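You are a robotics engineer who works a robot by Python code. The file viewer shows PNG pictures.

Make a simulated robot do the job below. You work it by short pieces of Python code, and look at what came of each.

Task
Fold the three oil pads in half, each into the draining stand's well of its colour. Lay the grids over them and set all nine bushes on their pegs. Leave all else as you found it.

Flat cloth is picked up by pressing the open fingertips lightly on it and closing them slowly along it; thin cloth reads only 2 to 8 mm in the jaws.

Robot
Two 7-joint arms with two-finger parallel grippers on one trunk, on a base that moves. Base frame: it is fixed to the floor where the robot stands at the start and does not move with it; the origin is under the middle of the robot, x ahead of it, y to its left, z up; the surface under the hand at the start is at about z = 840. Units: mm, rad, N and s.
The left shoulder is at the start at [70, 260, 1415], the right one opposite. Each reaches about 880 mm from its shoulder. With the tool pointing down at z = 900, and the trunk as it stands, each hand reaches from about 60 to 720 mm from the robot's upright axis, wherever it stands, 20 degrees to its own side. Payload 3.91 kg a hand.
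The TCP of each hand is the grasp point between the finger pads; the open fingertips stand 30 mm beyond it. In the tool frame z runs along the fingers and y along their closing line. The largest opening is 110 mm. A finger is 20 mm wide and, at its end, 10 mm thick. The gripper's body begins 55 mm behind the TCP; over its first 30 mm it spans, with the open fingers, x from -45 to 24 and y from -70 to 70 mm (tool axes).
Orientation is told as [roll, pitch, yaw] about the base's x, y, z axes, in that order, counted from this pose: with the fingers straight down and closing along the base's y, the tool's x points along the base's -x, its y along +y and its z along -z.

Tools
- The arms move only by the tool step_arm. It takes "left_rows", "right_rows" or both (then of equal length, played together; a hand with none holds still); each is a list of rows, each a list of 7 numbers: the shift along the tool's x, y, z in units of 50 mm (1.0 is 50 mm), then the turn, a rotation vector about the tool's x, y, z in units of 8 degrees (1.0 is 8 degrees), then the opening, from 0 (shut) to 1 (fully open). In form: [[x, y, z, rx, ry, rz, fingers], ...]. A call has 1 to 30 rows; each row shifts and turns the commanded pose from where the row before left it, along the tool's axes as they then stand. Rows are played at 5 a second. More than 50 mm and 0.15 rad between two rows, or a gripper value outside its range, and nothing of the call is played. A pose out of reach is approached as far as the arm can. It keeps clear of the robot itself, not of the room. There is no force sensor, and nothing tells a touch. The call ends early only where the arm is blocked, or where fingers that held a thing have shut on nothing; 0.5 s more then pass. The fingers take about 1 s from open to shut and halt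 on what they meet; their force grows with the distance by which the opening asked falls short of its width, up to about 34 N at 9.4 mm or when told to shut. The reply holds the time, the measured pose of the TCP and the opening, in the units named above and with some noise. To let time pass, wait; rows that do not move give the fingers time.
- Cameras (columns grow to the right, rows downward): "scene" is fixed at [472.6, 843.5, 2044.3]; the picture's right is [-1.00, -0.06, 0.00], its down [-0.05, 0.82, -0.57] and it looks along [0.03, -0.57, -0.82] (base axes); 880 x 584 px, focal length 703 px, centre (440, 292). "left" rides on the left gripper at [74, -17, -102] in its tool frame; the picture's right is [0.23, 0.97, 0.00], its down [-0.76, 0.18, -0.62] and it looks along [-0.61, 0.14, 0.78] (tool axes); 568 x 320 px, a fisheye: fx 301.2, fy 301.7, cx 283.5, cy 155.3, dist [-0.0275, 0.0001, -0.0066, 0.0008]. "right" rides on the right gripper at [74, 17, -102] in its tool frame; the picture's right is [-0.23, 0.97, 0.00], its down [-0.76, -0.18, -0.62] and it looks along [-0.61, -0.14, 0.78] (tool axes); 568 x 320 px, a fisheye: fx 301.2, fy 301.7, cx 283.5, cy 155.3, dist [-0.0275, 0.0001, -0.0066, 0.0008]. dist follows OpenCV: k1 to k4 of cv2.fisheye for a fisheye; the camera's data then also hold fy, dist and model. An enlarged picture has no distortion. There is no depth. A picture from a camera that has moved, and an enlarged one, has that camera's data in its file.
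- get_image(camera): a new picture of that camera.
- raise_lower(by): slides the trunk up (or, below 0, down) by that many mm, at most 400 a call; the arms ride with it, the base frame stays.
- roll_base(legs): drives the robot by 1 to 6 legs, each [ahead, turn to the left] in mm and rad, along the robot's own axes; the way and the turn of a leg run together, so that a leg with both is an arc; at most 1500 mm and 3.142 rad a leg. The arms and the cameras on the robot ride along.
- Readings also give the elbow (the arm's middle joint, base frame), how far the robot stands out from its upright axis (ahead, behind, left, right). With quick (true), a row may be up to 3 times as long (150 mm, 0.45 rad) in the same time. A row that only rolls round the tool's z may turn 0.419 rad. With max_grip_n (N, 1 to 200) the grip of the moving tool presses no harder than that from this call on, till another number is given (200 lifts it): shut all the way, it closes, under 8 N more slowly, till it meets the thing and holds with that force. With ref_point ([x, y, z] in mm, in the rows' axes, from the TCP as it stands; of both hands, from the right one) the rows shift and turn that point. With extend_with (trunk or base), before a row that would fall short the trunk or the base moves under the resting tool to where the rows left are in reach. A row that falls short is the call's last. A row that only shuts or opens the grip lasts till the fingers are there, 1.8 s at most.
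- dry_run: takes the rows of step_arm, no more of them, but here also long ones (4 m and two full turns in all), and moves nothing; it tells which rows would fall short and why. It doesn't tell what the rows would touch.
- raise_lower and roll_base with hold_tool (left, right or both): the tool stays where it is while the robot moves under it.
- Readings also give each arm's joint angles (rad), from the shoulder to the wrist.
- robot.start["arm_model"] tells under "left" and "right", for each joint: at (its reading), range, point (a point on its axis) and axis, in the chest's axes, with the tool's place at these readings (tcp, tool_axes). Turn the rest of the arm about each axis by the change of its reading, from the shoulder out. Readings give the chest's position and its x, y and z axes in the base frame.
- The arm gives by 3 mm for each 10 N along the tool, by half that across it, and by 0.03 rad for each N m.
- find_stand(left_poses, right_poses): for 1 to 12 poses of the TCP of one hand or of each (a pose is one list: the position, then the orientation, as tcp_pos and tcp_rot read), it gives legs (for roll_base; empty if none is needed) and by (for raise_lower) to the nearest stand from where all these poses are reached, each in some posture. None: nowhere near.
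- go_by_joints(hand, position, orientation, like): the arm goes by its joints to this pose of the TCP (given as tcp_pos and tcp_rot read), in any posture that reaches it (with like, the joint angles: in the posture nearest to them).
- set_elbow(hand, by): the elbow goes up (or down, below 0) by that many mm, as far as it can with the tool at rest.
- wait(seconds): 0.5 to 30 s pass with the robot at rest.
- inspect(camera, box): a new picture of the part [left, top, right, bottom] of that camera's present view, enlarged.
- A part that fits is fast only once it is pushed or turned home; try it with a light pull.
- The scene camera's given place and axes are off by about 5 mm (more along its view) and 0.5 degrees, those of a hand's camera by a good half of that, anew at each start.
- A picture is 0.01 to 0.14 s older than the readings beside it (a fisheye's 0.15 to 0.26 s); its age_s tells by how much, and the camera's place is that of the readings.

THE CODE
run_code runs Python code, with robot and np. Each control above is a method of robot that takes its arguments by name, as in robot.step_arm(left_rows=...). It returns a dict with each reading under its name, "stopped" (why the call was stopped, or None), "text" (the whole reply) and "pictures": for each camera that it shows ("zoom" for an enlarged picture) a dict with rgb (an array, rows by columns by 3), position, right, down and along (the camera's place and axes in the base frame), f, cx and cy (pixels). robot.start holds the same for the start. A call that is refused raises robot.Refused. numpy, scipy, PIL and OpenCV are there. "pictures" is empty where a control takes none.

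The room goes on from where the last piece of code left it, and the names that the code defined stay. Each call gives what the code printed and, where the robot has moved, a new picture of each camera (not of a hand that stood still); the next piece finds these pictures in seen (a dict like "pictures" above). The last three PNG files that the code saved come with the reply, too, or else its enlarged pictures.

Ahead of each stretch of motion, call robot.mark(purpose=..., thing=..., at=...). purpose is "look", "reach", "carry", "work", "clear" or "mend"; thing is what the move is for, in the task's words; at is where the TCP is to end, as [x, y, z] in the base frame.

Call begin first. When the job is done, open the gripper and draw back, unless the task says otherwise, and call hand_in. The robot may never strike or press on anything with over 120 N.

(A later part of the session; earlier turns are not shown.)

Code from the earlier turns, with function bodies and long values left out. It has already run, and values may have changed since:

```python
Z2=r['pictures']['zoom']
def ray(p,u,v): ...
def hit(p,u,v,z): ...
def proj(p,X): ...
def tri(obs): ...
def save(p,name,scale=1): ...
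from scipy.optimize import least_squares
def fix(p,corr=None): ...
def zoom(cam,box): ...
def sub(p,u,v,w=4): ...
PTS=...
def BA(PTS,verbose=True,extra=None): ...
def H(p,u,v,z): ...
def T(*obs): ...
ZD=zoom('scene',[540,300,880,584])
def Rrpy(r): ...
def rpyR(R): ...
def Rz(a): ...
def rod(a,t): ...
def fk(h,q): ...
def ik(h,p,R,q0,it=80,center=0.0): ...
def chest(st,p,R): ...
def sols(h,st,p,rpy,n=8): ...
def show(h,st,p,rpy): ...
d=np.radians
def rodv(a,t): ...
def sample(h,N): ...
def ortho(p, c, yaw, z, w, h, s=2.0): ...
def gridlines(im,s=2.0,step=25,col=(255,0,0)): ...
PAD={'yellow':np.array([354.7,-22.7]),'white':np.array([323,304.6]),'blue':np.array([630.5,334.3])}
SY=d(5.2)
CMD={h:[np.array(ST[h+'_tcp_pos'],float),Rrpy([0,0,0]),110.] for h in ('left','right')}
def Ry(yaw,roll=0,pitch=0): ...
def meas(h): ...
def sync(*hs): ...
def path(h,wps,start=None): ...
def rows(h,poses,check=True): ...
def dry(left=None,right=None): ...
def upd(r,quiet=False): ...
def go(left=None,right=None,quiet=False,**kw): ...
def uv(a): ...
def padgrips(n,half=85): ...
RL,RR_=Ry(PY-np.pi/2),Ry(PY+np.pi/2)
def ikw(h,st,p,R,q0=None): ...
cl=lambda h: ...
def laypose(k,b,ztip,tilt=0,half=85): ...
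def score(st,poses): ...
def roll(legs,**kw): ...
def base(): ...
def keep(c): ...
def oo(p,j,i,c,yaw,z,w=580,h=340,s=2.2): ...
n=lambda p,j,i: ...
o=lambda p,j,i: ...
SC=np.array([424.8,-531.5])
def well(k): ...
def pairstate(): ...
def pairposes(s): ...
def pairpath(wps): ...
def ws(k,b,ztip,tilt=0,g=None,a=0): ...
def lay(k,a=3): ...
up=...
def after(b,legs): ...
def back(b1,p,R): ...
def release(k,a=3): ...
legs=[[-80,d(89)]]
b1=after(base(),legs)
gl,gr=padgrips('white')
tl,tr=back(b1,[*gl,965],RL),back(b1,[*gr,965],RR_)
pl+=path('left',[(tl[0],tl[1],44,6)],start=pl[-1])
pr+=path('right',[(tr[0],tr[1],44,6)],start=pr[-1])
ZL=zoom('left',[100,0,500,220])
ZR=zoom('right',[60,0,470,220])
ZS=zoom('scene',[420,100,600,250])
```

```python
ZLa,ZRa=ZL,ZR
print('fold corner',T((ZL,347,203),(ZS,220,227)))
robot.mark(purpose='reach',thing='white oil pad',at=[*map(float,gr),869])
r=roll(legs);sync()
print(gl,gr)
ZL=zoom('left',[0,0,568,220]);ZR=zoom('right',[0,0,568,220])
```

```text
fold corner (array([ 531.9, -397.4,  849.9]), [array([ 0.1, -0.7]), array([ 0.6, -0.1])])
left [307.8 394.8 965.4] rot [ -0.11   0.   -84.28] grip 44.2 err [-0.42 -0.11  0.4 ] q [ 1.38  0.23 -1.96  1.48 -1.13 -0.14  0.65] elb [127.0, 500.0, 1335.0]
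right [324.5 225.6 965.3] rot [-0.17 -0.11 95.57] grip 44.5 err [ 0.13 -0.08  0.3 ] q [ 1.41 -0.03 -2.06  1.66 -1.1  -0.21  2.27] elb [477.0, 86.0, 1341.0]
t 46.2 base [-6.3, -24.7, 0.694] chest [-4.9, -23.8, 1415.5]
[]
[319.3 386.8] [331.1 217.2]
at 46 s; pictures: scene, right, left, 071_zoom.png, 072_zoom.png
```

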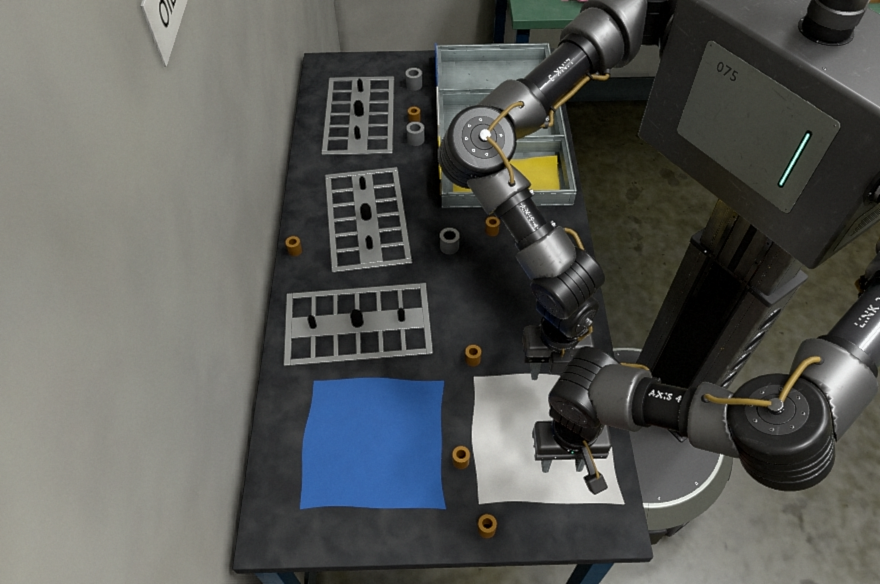

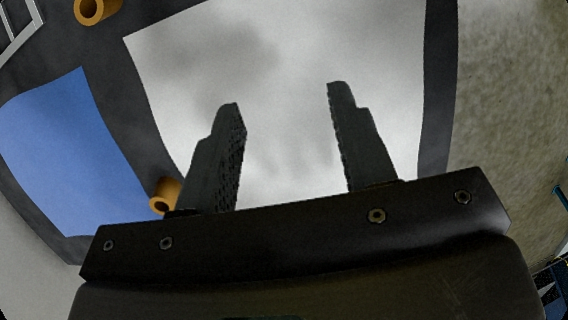

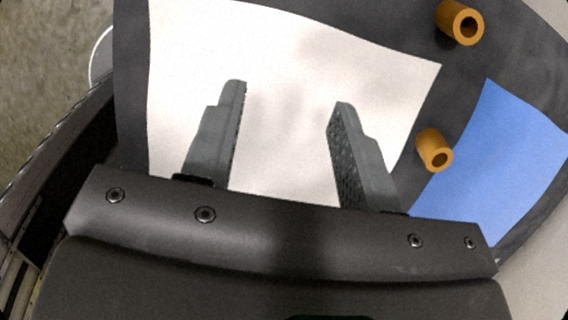

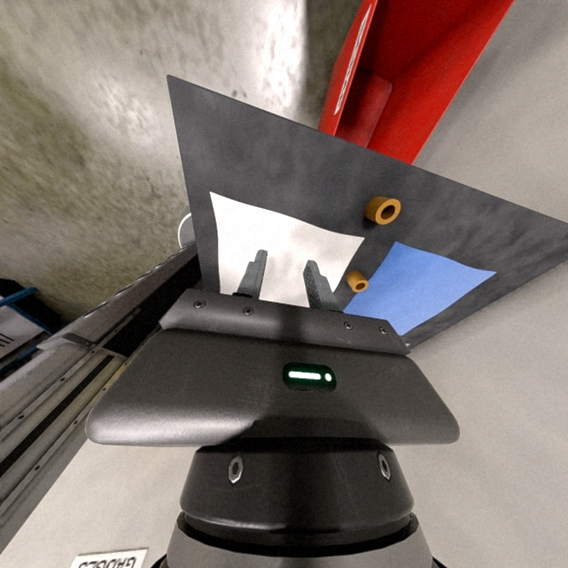

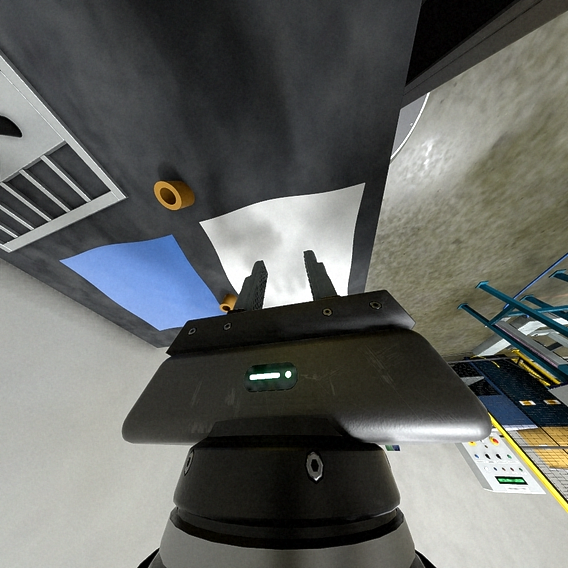

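```python
L3,R3=keep('left'),keep('right')
cs=[H(*sub(ZL,210,192),841),H(*sub(L3,441,64),841),H(*sub(R3,123,38),841),H(*sub(ZR,365,183),841)]
print(cs,np.mean(cs,0),PAD['white'])
cb=[H(*sub(L3,487,79),841),H(*sub(ZL,496,272),841),H(*sub(R3,82,66),841),H(*sub(ZR,60,261),841)];print(cb,np.mean(cb,0),PAD['blue'])
print(H(L3,469,29,871),H(L3,439,159,871),H(R3,86,8,871))
PTS['w++'][0].append(sub(L3,441,64));PTS['w+-'][0].append(sub(R3,123,38));PTS['b-+'][0].append(sub(L3,487,79));PTS['b--'][0].append(sub(R3,82,66))
PTS['oC'][0].append((L3,469,29));PTS['oB'][0].append((L3,439,159));PTS['oA'][0].append((R3,86,8))
assert np.linalg.norm(np.mean(cs,0)[:2]-PAD['white'])<4
def pinch(gl,gr,RL,RR_,n0=5):
    pl=path('left',[([*gl,905],RL,44,n0),([*gl,876],None,None,3),([*gl,869],None,None,3)])
    pr=path('right',[([*gr,905],RR_,44,n0),([*gr,876],None,None,3),([*gr,869],None,None,3)])
    go(pl,pr)
    assert min(meas(h)[0][2] for h in CMD)>870
pinch(gl,gr,RL,RR_)
robot.mark(purpose='work',thing='white oil pad',at=[*map(float,gr),869])
r=go(cl('left'),cl('right'))
```

```text
[array([187.9, 419.2, 841. ]), array([439.5, 435.7, 841. ]), array([458.3, 187.2, 841. ]), array([207.3, 168.9, 841. ])] [323.2 302.8 841. ] [322.7 301.8]
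[array([494.8, 448.2, 841. ]), array([744.8, 465.5, 841. ]), array([514.3, 199.2, 841. ]), array([763.8, 217.4, 841. ])] [629.4 332.6 841. ] [629.9 331.1]
[425.9 476.3 871. ] [473.6 360.3 871. ] [463.7 149.5 871. ]
left [319.8 386.3 871.2] rot [  0.11   0.   -86.17] grip 44.2 err [ 0.54 -0.47  2.2 ] q [ 1.21  0.12 -2.02  1.16 -0.98 -0.14  0.45] elb [141.0, 458.0, 1270.0]
right [331.5 217.1 871.5] rot [-0.11  0.   94.02] grip 44.5 err [ 0.38 -0.08  2.5 ] q [ 1.23 -0.04 -2.16  1.42 -0.96 -0.26  2.11] elb [459.0, 75.0, 1274.0]
t 48.8 base [-6.2, -24.7, 0.694] chest [-5.2, -25.1, 1415.6]
left [319.4 385.8 871.2] rot [  0.17   0.17 -86.17] grip 2.2 err [ 0.14 -0.97  2.2 ] q [ 1.21  0.12 -2.02  1.17 -0.98 -0.15  0.46] elb [140.0, 459.0, 1269.0]
right [330.9 217.5 871.5] rot [-0.11 -0.17 94.08] grip 5.5 err [-0.22  0.32  2.5 ] q [ 1.23 -0.04 -2.16  1.42 -0.96 -0.26  2.1 ] elb [458.9, 75.0, 1273.0]
t 58.0 base [-6.2, -24.7, 0.694] chest [-5.4, -25.1, 1415.4]
at 58 s; pictures: scene, right, left
```

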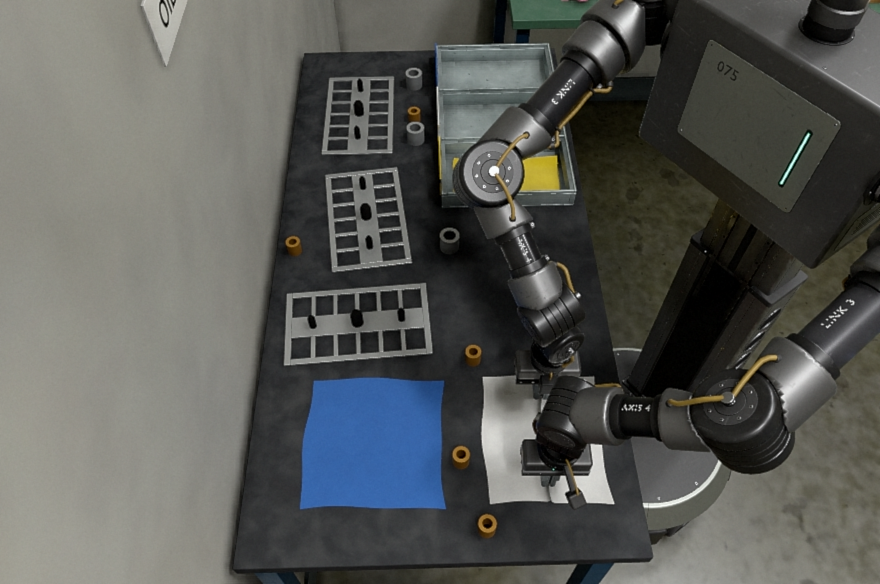

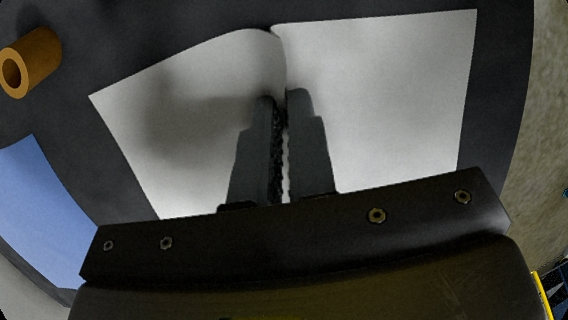

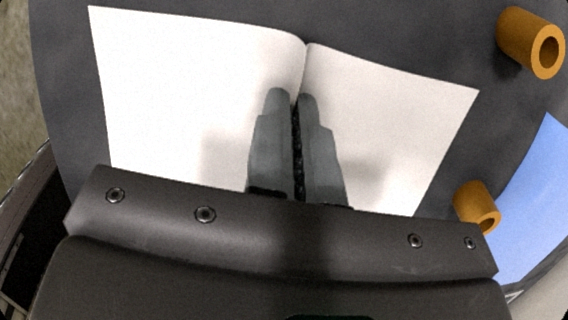

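```python
def arcto(b,x,y,h,rev=False):
    dx,dy=x-b[0],y-b[1];c=np.hypot(dx,dy);a=np.arctan2(dy,dx) if not rev else np.arctan2(-dy,-dx)
    wrap=lambda t:(t+np.pi)%(2*np.pi)-np.pi
    t=2*wrap(h-a);L=c if abs(t)<1e-6 else c*(t/2)/np.sin(t/2)
    return [[0,wrap(h-t-b[2])],[-L if rev else L,t]]
legs=arcto(base(),84,-211,d(-50.7));b1=after(base(),legs);print(legs,b1)
def liftto(k,b1):
    s=pairstate();t=ws(k,110,1018,a=3);p,_=back(b1,t[:3],np.eye(3));yaw=SY+base()[2]-b1[2]
    print('lift target',p,np.degrees(yaw),'now',s[:3],np.degrees(s[3]))
    return pairpath([([s[0],s[1],945,s[3],0,None,None],7),([s[0]*.85+p[0]*.15,s[1]*.85+p[1]*.15,1000,s[3]*.8+yaw*.2,0,None,None],3),([*p,yaw,0,None,None],5)])
pl,pr=liftto('white',b1);dry(pl,pr)
robot.mark(purpose='carry',thing='white oil pad',at=[*map(float,laypose('white',-43,849,d(10))['right'][0])])
r=go(pl,pr)
ZL=zoom('left',[150,0,420,200]);ZR=zoom('right',[150,0,420,200]);ZS=zoom('scene',[480,350,700,550])
```

```text
[[0, np.float64(-2.053263323776188)], [np.float64(208.23407984044067), np.float64(0.4753203875653895)]] (np.float64(84.00000000000003), np.float64(-211.0), np.float64(-0.8848819307611251), 1415.4)
lift target [ 202.9  310.2 1018. ] 95.60947055735963 now [325.2 302.  839. ] 94.0
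every row is in reach
left [ 194.3  394.9 1048.3] rot [  0.23   0.   -84.68] grip 2.2 err [-0.28  0.09  0.3 ] q [ 1.56  0.49 -1.97  2.08 -1.22 -0.2   0.95] elb [52.0, 560.0, 1399.0]
right [ 211.1  225.4 1047.5] rot [-0.29  0.23 95.51] grip 2.0 err [-0.1  -0.22 -0.5 ] q [ 1.52 -0.24 -1.91  1.87 -1.28 -0.14  2.7 ] elb [416.0, 142.0, 1386.0]
t 61.4 base [-6.2, -24.7, 0.694] chest [-4.8, -23.9, 1415.0]
at 62 s; pictures: scene, right, left, 079_zoom.png, 080_zoom.png, 081_zoom.png
```

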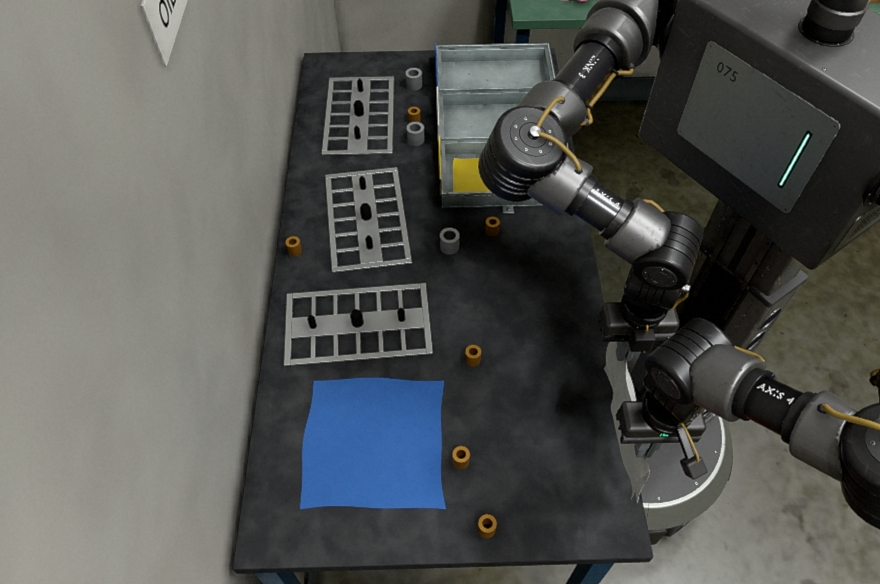

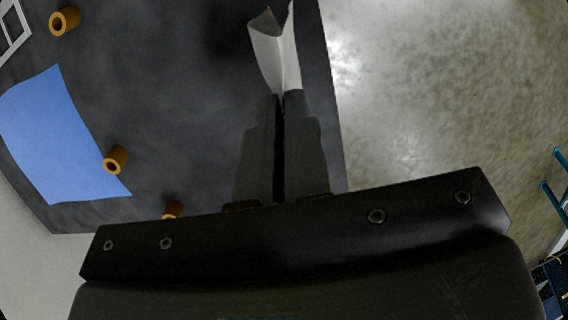

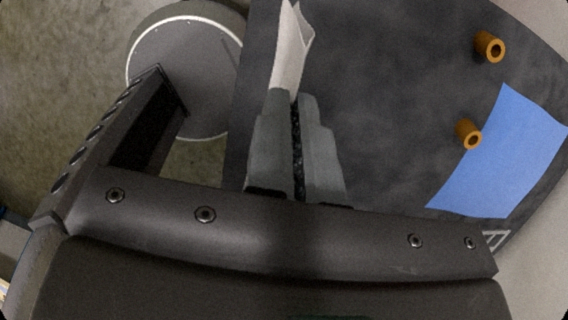

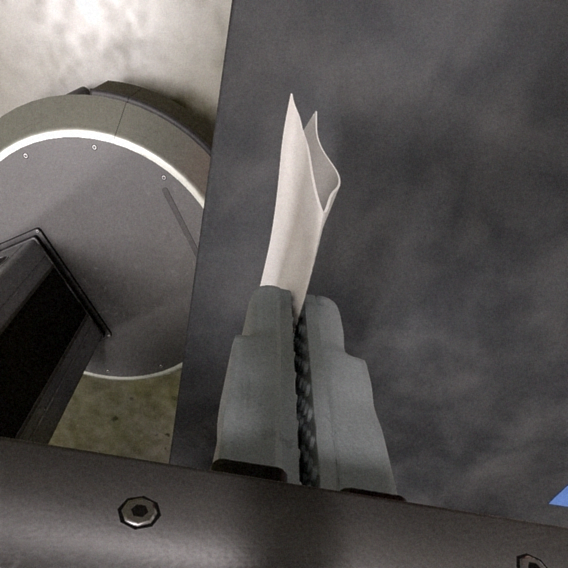

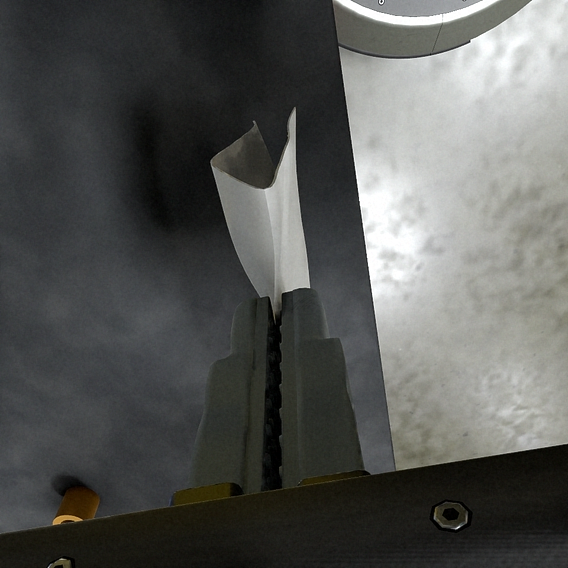

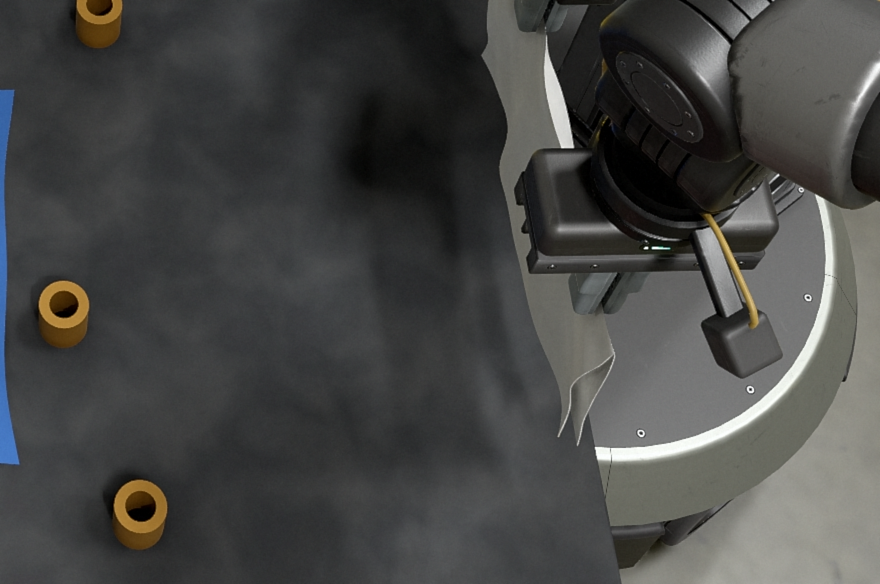

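```python
r=roll(legs);sync()
print(pairstate(),ws('white',110,1018,a=3))
ZL=zoom('left',[100,0,450,220]);ZR=zoom('right',[120,0,470,220]);ZS=zoom('scene',[420,40,620,220])
```

```text
left [ 489.  -421.4 1048.6] rot [  -0.11    0.11 -176.3 ] grip 2.2 err [ 0.38 -0.29  0.6 ] q [ 1.56  0.49 -1.97  2.07 -1.22 -0.2   0.96] elb [660.0, -286.0, 1399.0]
right [ 319.3 -431.3 1047.5] rot [-0.17  0.11  3.5 ] grip 2.0 err [ 0.35  0.37 -0.5 ] q [ 1.52 -0.24 -1.91  1.87 -1.28 -0.14  2.7 ] elb [229.0, -633.0, 1385.0]
t 69.6 base [81.8, -209.9, -0.912] chest [77.3, -206.9, 1415.0]
[]
[ 404.2 -426.4 1018.1    0.1   -0.    85.1    0. ] [np.float64(417.8180693740921), np.float64(-421.68081841164997), 1018, np.float64(0.09075712110370514), np.float64(0.0), None, None]
at 70 s; pictures: scene, right, left, 084_zoom.png, 085_zoom.png, 086_zoom.png
```

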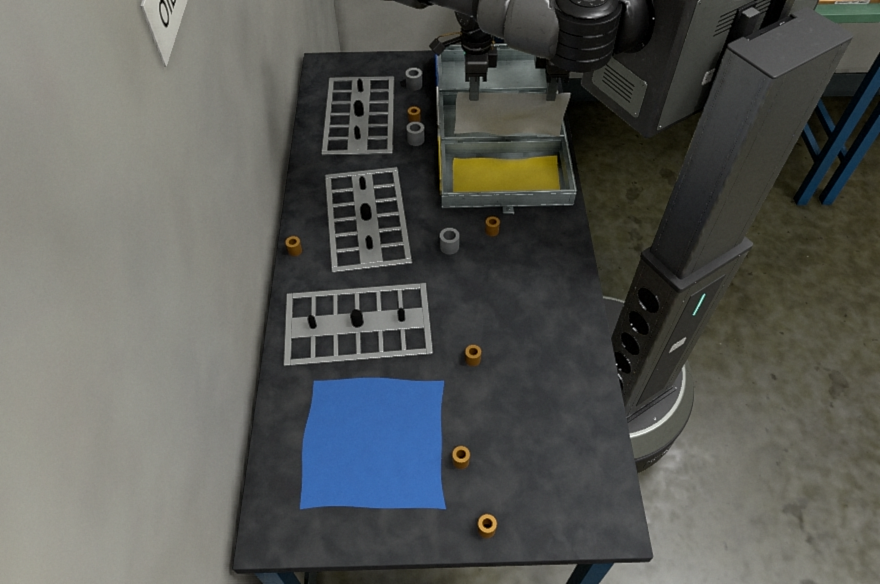

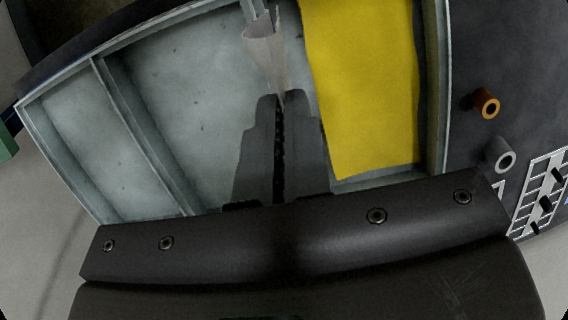

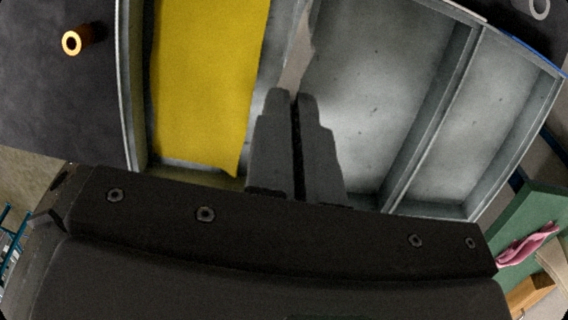

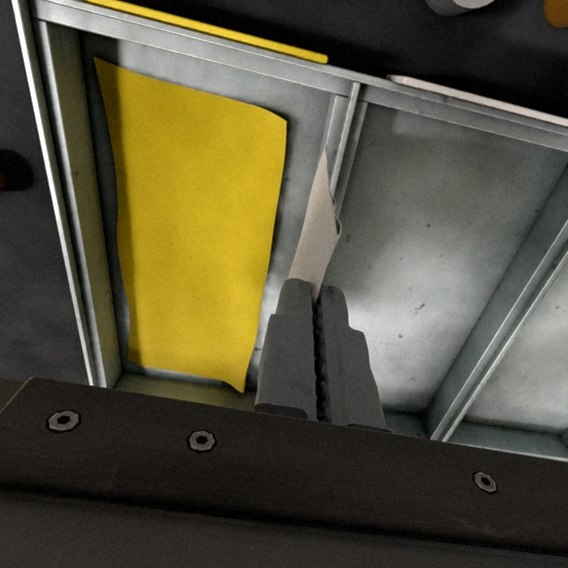

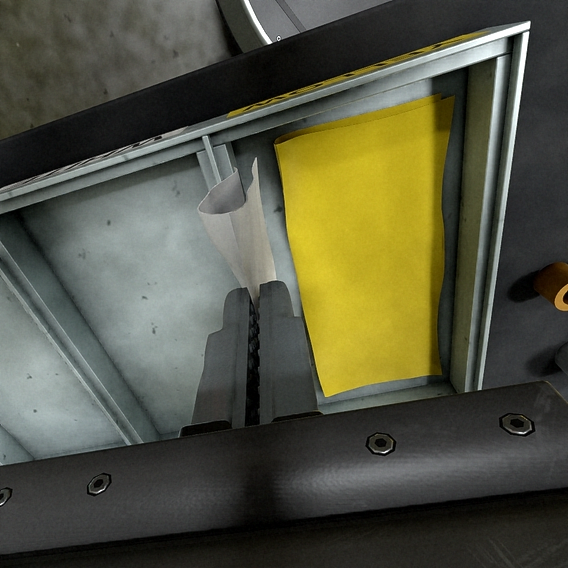

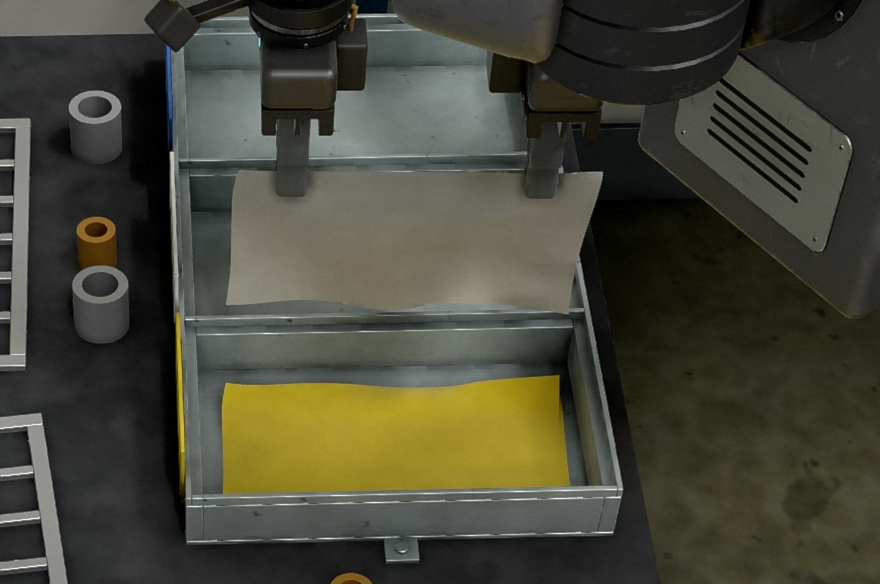

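```python
ZLb,ZRb=ZL,ZR
save(np.vstack([gridlines(ortho(p,SC,SY,886,580,340,1.6),1.6,30) for p in (ZL,ZR)]),'stand.png')
pl,pr=pairpath([(ws('white',122,1005,0,a=3),2),(ws('white',116,974,0,a=3),3)]+lay('white'));dry(pl,pr)
```

```text
every row is in reach
at 71 s; pictures: scene, stand.png
```

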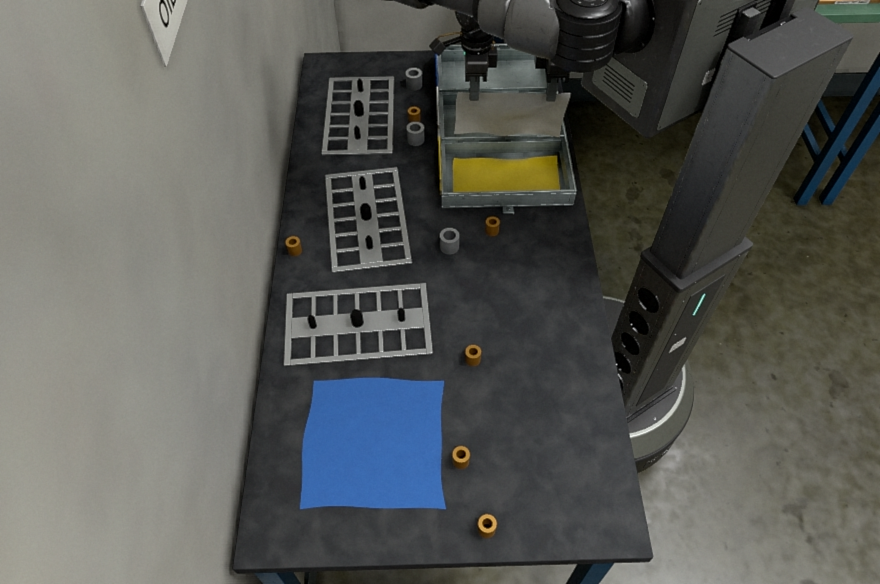

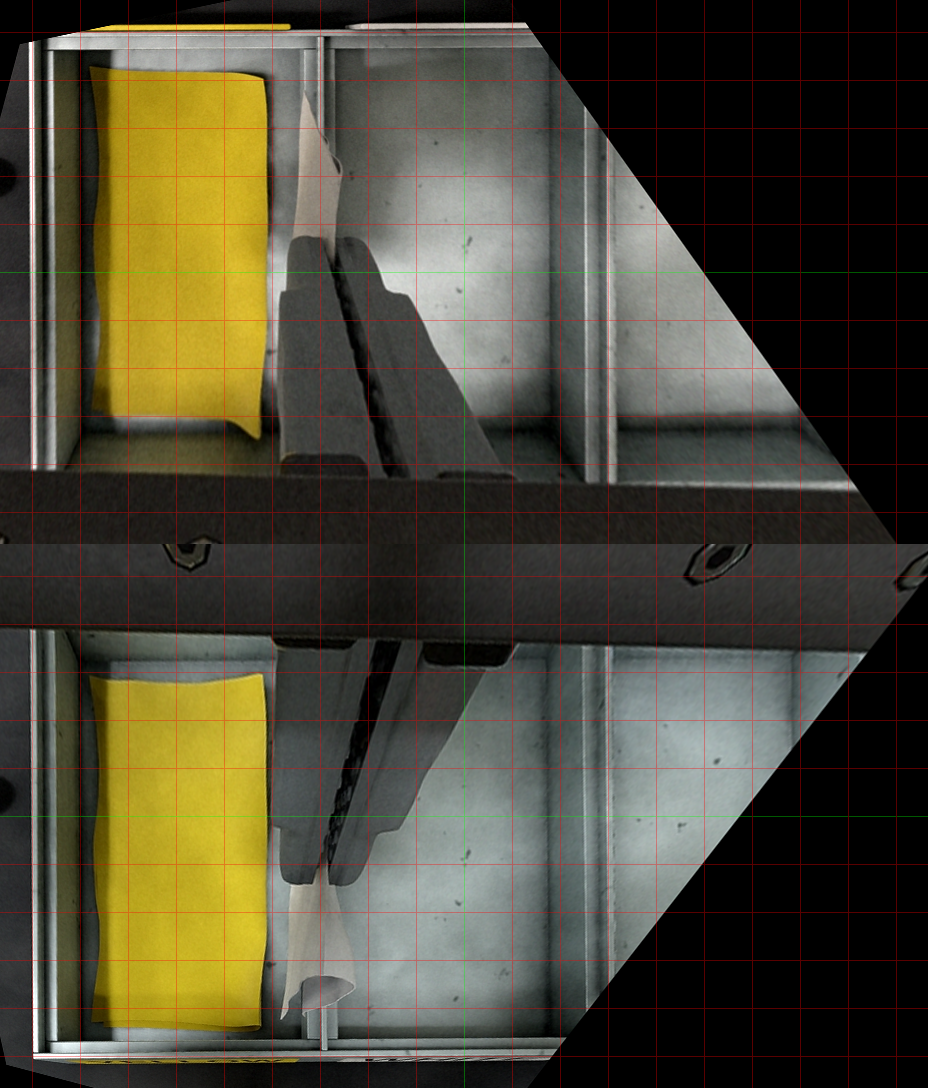

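```python
r=go(pl,pr)
ZL=zoom('left',[100,0,450,220]);ZR=zoom('right',[120,0,470,220]);ZS=zoom('scene',[420,60,600,210])
```

```text
left [ 516.9 -571.9  878.1] rot [  -9.8    -0.17 -174.92] grip 2.2 err [ 0.04 -0.37 -0.44] q [ 1.21 -0.11 -2.2   0.6  -1.09  0.3   0.29] elb [484.0, -416.0, 1268.0]
right [ 348.1 -587.2  878.1] rot [9.8  0.11 5.1 ] grip 2.2 err [ 0.65 -0.25 -0.44] q [ 1.25 -0.05 -2.14  1.14 -0.91  0.08  1.83] elb [167.0, -672.0, 1280.0]
t 75.6 base [81.8, -209.8, -0.912] chest [78.1, -207.8, 1415.4]
at 76 s; pictures: scene, right, left, 091_zoom.png, 092_zoom.png, 093_zoom.png
```

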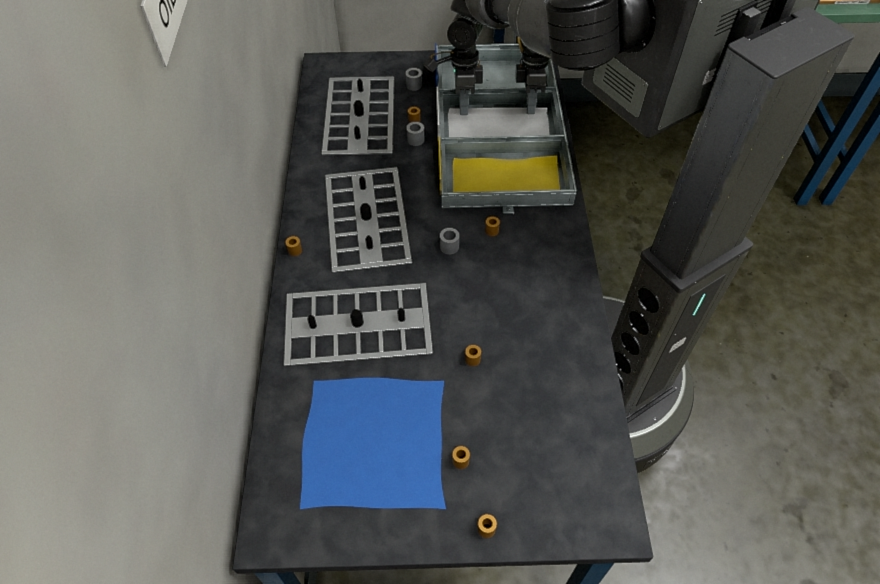

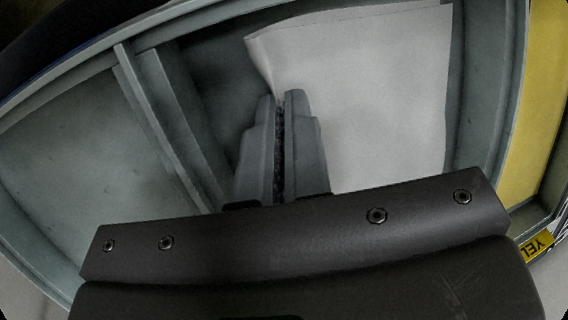

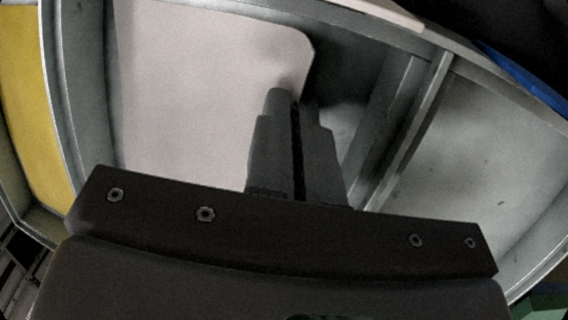

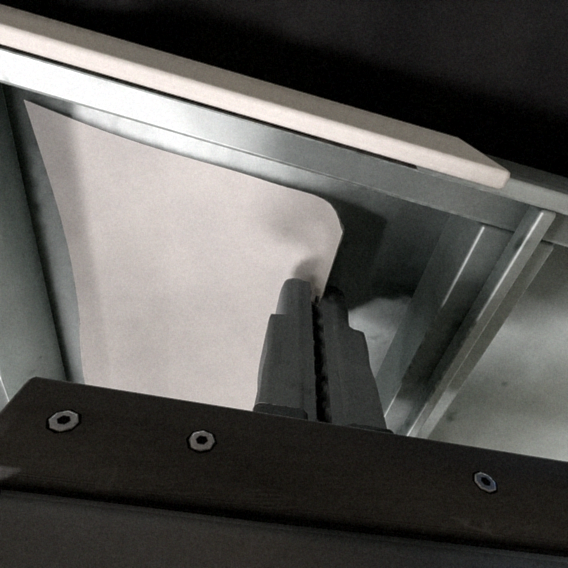

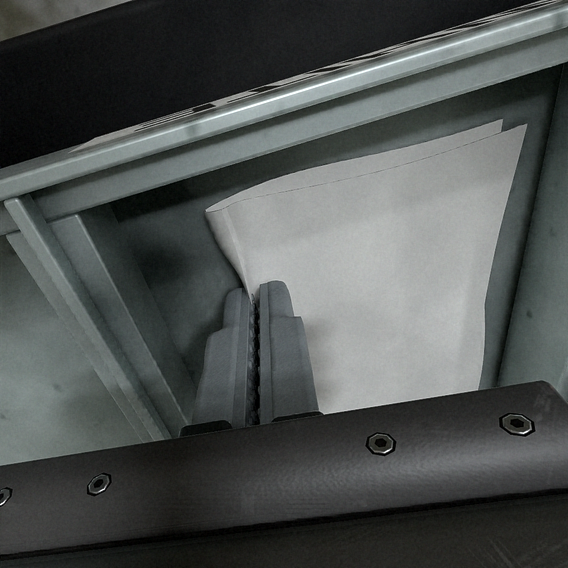

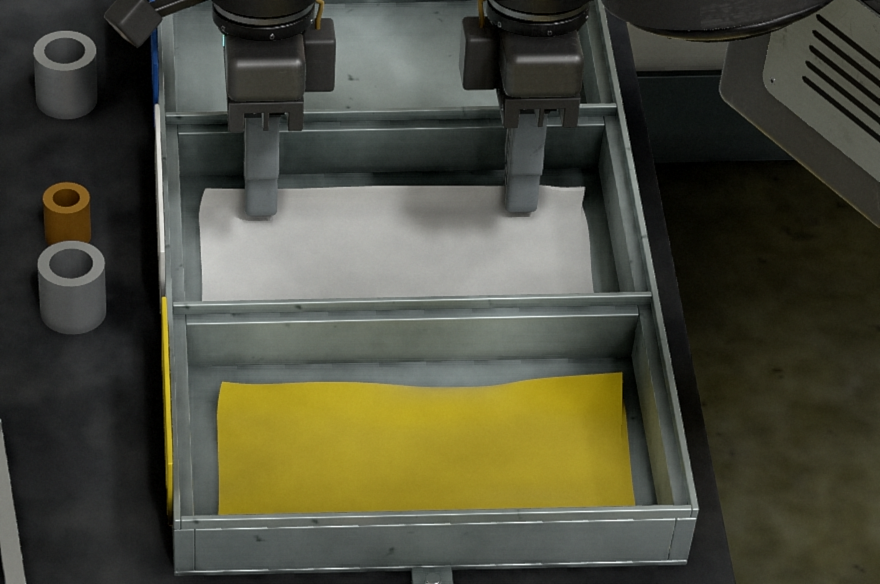

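```python
PAD['blue']=np.array([629.6,331.9]);gl,gr=padgrips('blue')
for z in (500,600,700,780): print(z,H(ZD,252,545,z),H(ZD,287,545,z),H(ZD,333,543,z),H(ZD,300,582,z),H(ZD,234,583,z))
ps=[(h,(np.array([*g,z]),R)) for z in (869,1050) for h,g,R in (('left',gl,RL),('right',gr,RR_))]
for x,y,hd,zc in [(70,130,20,1415),(70,130,15,1415),(80,160,15,1415),(100,130,18,1415),(100,100,22,1415),(70,130,18,1340),(60,80,22,1320),(110,60,25,1415)]:
    print(x,y,hd,zc,score((x,y,d(hd),zc),ps))
```

```text
500 [221.8 434.6 500. ] [186.1 432.1 500. ] [138.9 426.8 500. ] [174.9 467.3 500. ] [241.4 473.  500. ]
600 [238.1 461.  600. ] [204.7 458.6 600. ] [160.6 453.6 600. ] [194.2 491.5 600. ] [256.4 496.9 600. ]
700 [254.4 487.3 700. ] [223.3 485.1 700. ] [182.2 480.5 700. ] [213.5 515.8 700. ] [271.4 520.7 700. ]
780 [267.4 508.4 780. ] [238.1 506.4 780. ] [199.6 502.  780. ] [229.  535.2 780. ] [283.4 539.8 780. ]
70 130 20 1415 [-143, 0.33, 0.24, 0.27]
70 130 15 1415 [0.27, 0.09, 0.26, 0.25]
80 160 15 1415 [0.28, 0.3, 0.27, 0.27]
100 130 18 1415 [0.33, 0.32, 0.27, 0.27]
100 100 22 1415 [0.15, 0.33, 0.26, 0.27]
70 130 18 1340 [0.28, 0.26, 0.25, 0.27]
60 80 22 1320 [0.15, 0.25, 0.22, 0.25]
110 60 25 1415 [-32, 0.3, 0.25, 0.27]
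at 76 s; pictures: none, as the robot has not moved
```

```python
def solvelegs(b,target,make,x0):
    f=lambda x:(lambda e:[e[0]-target[0],e[1]-target[1],300*(e[2]-target[2])])(after(b,make(x)))
    s=least_squares(f,x0);return [list(map(float,l)) for l in make(s.x)]
b0=base();t1=d(-85)-b0[2]
legs=solvelegs(b0,(95,125,d(18)),lambda x:[[-190,t1],[x[0],0],[x[1],x[2]]],[-190,125,1.8])
print(legs,[np.round(after(b0,legs[:k]),2) for k in (1,2,3)]);b1=after(b0,legs)
pl,pr=pairpath(release('white'))
tl,tr=back(b1,[*gl,965],RL),back(b1,[*gr,965],RR_);print(tl[0],tr[0],np.degrees(rpyR(tl[1])))
# keep the present turn of the hands half-way: the rest is turned on the way down
pl+=path('left',[(tl[0],tl[1],44,7)],start=pl[-1]);pr+=path('right',[(tr[0],tr[1],44,7)],start=pr[-1])
dry(pl,pr)
robot.mark(purpose='clear',thing='white oil pad',at=[*map(float,tr[0])])
r=go(pl,pr)
ZL=zoom('left',[0,0,450,220]);ZR=zoom('right',[120,0,568,220]);ZS=zoom('scene',[420,60,600,210])
```

```text
[[-190.0, -0.5700754233125954], [-228.57408297241463, 0.0], [144.62420461078713, 1.7976891295541595]] [array([   9.9,  -33.2,   -1.5, 1415.4]), array([ -10. ,  194.5,   -1.5, 1415.4]), array([  95. ,  125. ,    0.3, 1415.4])]
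[ 531.7 -609.8  965. ] [ 376. -678.  965.] [   0.     0.  -156.3]
every row is in reach
left [ 532.7 -610.9  964.6] rot [   0.     -0.29 -156.3 ] grip 44.5 err [ 1.02 -1.12 -0.4 ] q [ 1.36  0.08 -1.92  0.95 -1.15  0.04  0.68] elb [553.0, -396.0, 1326.0]
right [ 376.5 -679.2  964.8] rot [ 0.    0.11 23.72] grip 44.5 err [ 0.53 -1.19 -0.2 ] q [ 1.48 -0.05 -2.21  1.16 -0.94  0.15  1.54] elb [179.0, -689.0, 1362.0]
t 84.5 base [81.8, -209.8, -0.912] chest [78.4, -208.0, 1415.5]
at 85 s; pictures: scene, right, left, 097_zoom.png, 098_zoom.png, 099_zoom.png
```

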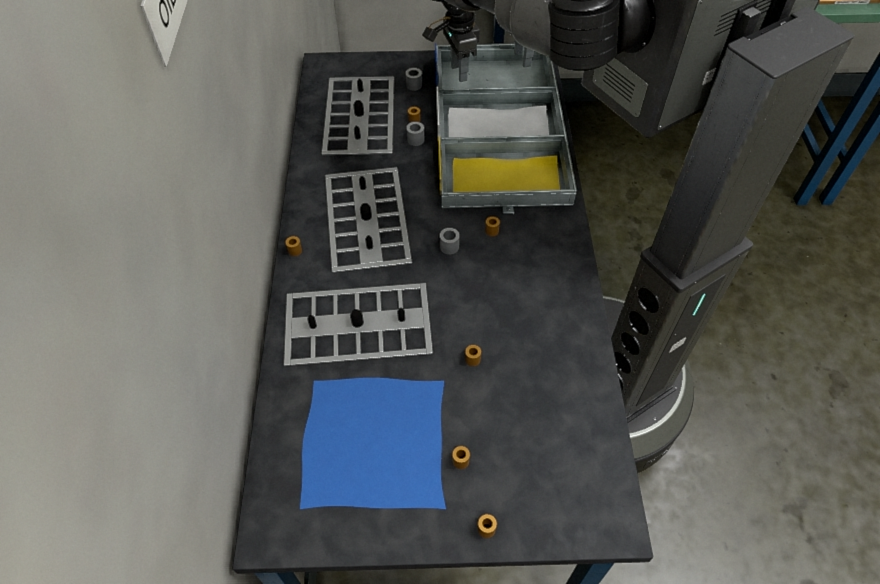

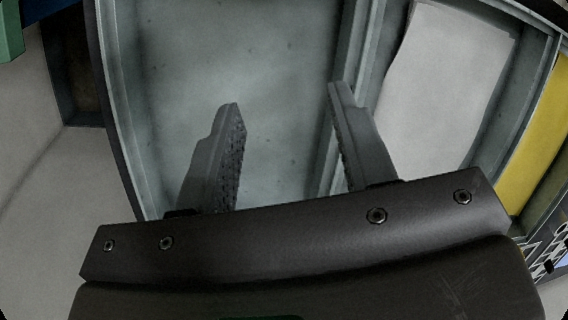

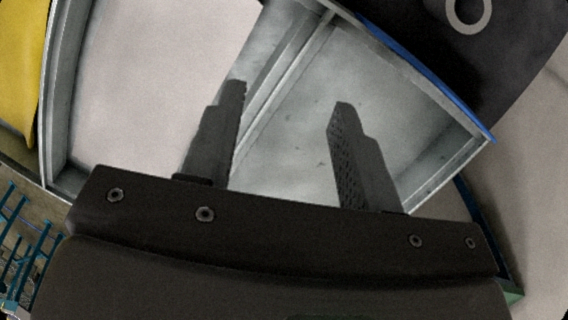

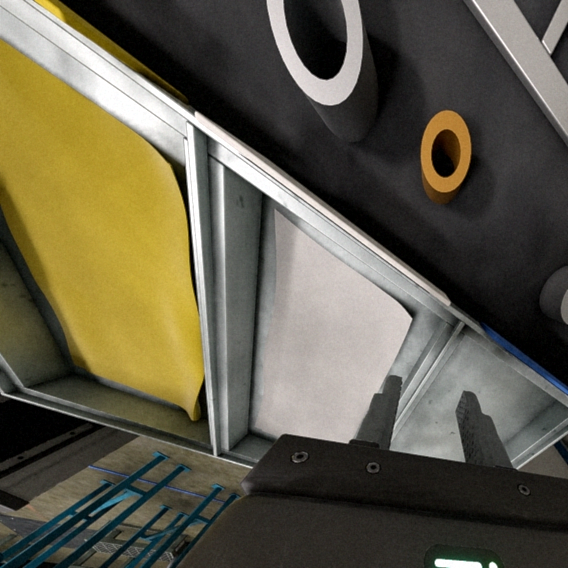

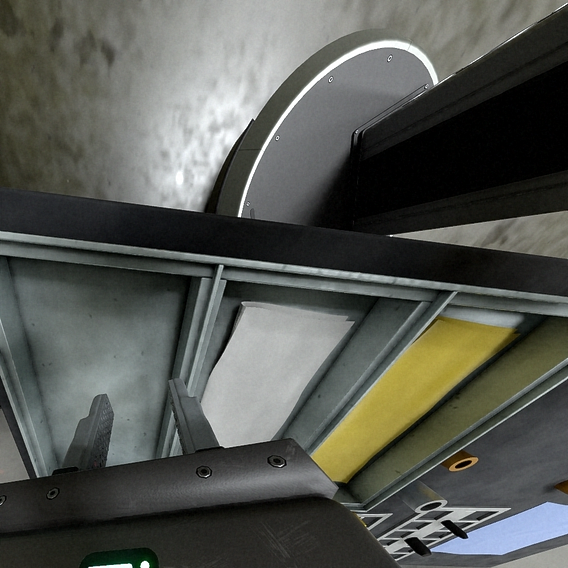

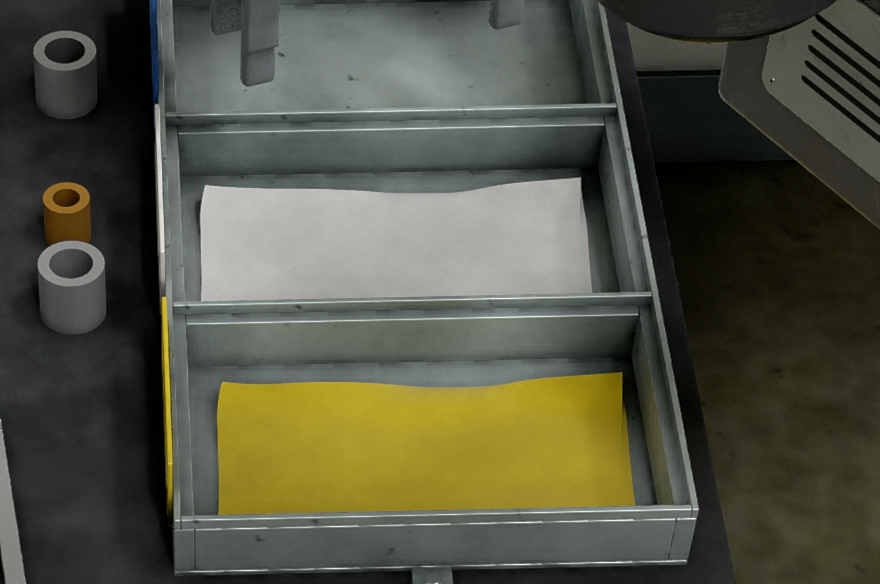

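```python
ZLc=ZL;L4=keep('left')
ZLd=zoom('left',[340,0,568,200])
print('gB',T((ZL,315,25),(Z2,550,188)),'oF',T((ZL,446,153),(Z2,547,147)),'gC',T((L4,466,11),(Z2,546,55)))
robot.mark(purpose='reach',thing='blue oil pad',at=[*map(float,gr),869])
r=roll(legs);sync()
print(gl,gr)
ZL=zoom('left',[0,0,568,220]);ZR=zoom('right',[0,0,568,220])
```

```text
gB (array([ 631. , -469.2,  877.8]), [array([-0.4,  2.4]), array([-0.6, -0.1])]) oF (array([ 641.5, -540.4,  869.5]), [array([-1.4,  2.6]), array([-1.1, -0.3])]) gC (array([ 653.5, -682.6,  873.4]), [array([ 1.3, -0.5]), array([0.9, 0.5])])
left [641.3 388.6 964.4] rot [  0.    -0.29 -88.98] grip 44.5 err [ 1.27  0.27 -0.6 ] q [ 1.36  0.08 -1.92  0.95 -1.15  0.04  0.68] elb [451.0, 490.0, 1326.0]
right [644.7 218.4 964.9] rot [ 0.    0.11 90.99] grip 44.5 err [ 1.65  0.04 -0.1 ] q [ 1.48 -0.05 -2.21  1.16 -0.95  0.15  1.53] elb [578.0, 32.0, 1361.0]
t 92.5 base [89.0, 126.9, 0.263] chest [94.7, 124.7, 1415.5]
[]
[626.2 416.9] [638.  247.3]
at 93 s; pictures: scene, right, left, 101_zoom.png, 103_zoom.png, 104_zoom.png
```

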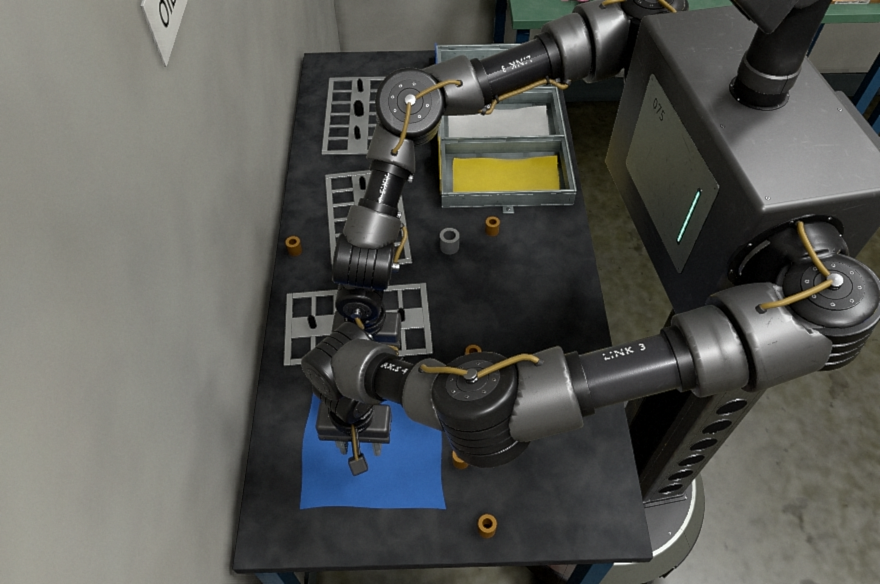

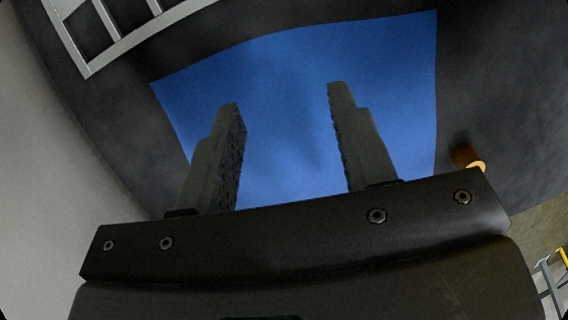

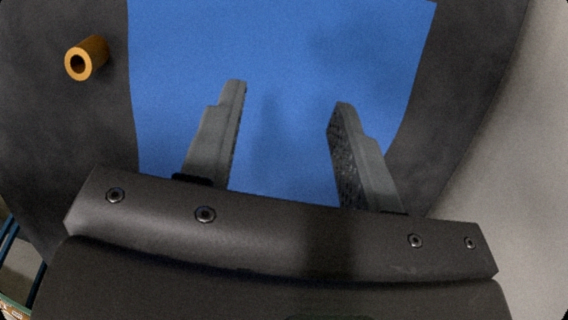

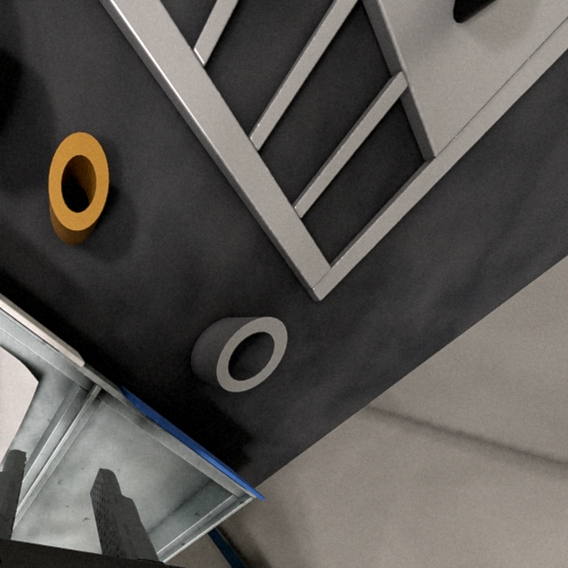

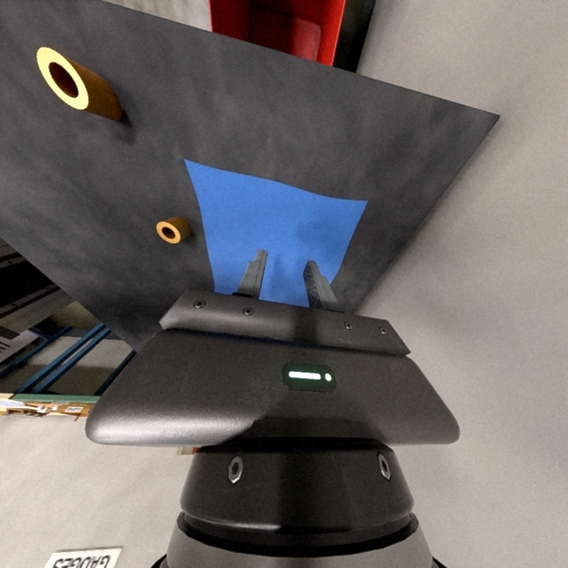

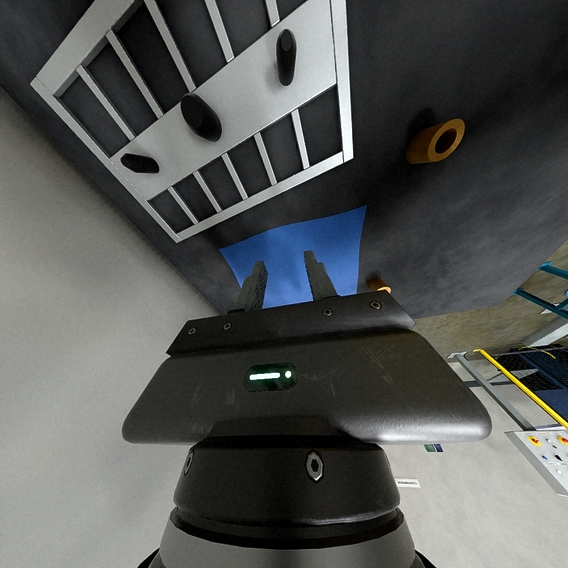

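```python
L5,R5=keep('left'),keep('right');ZR5=ZR
cb=[H(*sub(ZL,184,159),841),H(*sub(L5,437,3),841),H(*sub(R5,436,10),841),H(*sub(R5,150,83),841)];print(cb,np.mean(cb,0),PAD['blue'])
assert np.linalg.norm(np.mean(cb,0)[:2]-PAD['blue'])<4
pl=path('left',[([*gl,905],RL,44,5),([*gl,869],None,None,3),([*gl,1000],None,None,5)]);pr=path('right',[([*gr,905],RR_,44,5),([*gr,869],None,None,3),([*gr,1000],None,None,5)])
t=robot.dry_run(left_rows=rows('left',pl),right_rows=rows('right',pr))['text'];print(t)
assert 'every row' in t
pinch(gl,gr,RL,RR_)
robot.mark(purpose='work',thing='blue oil pad',at=[*map(float,gr),869])
r=go(cl('left'),cl('right'))
```

```text
[array([497.1, 449.4, 841. ]), array([746.6, 466.5, 841. ]), array([516. , 199.3, 841. ]), array([766.2, 216.9, 841. ])] [631.5 333.  841. ] [629.6 331.9]
every row is in reach
left [626.  416.8 871.1] rot [  0.     0.23 -86.17] grip 44.5 err [-0.16 -0.07  2.1 ] q [ 1.19  0.03 -2.    0.68 -1.    0.07  0.56] elb [434.0, 468.0, 1261.0]
right [637.9 246.9 871.7] rot [-0.17  0.11 93.91] grip 44.5 err [-0.12 -0.38  2.7 ] q [ 1.19 -0.23 -2.2   0.61 -0.96  0.18  1.22] elb [519.0, 85.0, 1264.0]
t 95.0 base [89.0, 126.9, 0.263] chest [93.7, 123.7, 1415.4]
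left [626.  416.1 871.1] rot [  0.11  -0.17 -86.12] grip 2.0 err [-0.16 -0.77  2.1 ] q [ 1.19  0.04 -1.99  0.69 -1.    0.07  0.56] elb [433.0, 470.0, 1261.0]
right [637.1 247.6 871.7] rot [-0.17 -0.17 94.48] grip 2.2 err [-0.92  0.32  2.7 ] q [ 1.19 -0.23 -2.19  0.62 -0.95  0.17  1.21] elb [520.0, 83.0, 1264.0]
t 99.8 base [89.0, 126.9, 0.263] chest [93.6, 123.8, 1415.2]
at 100 s; pictures: scene, right, left
```

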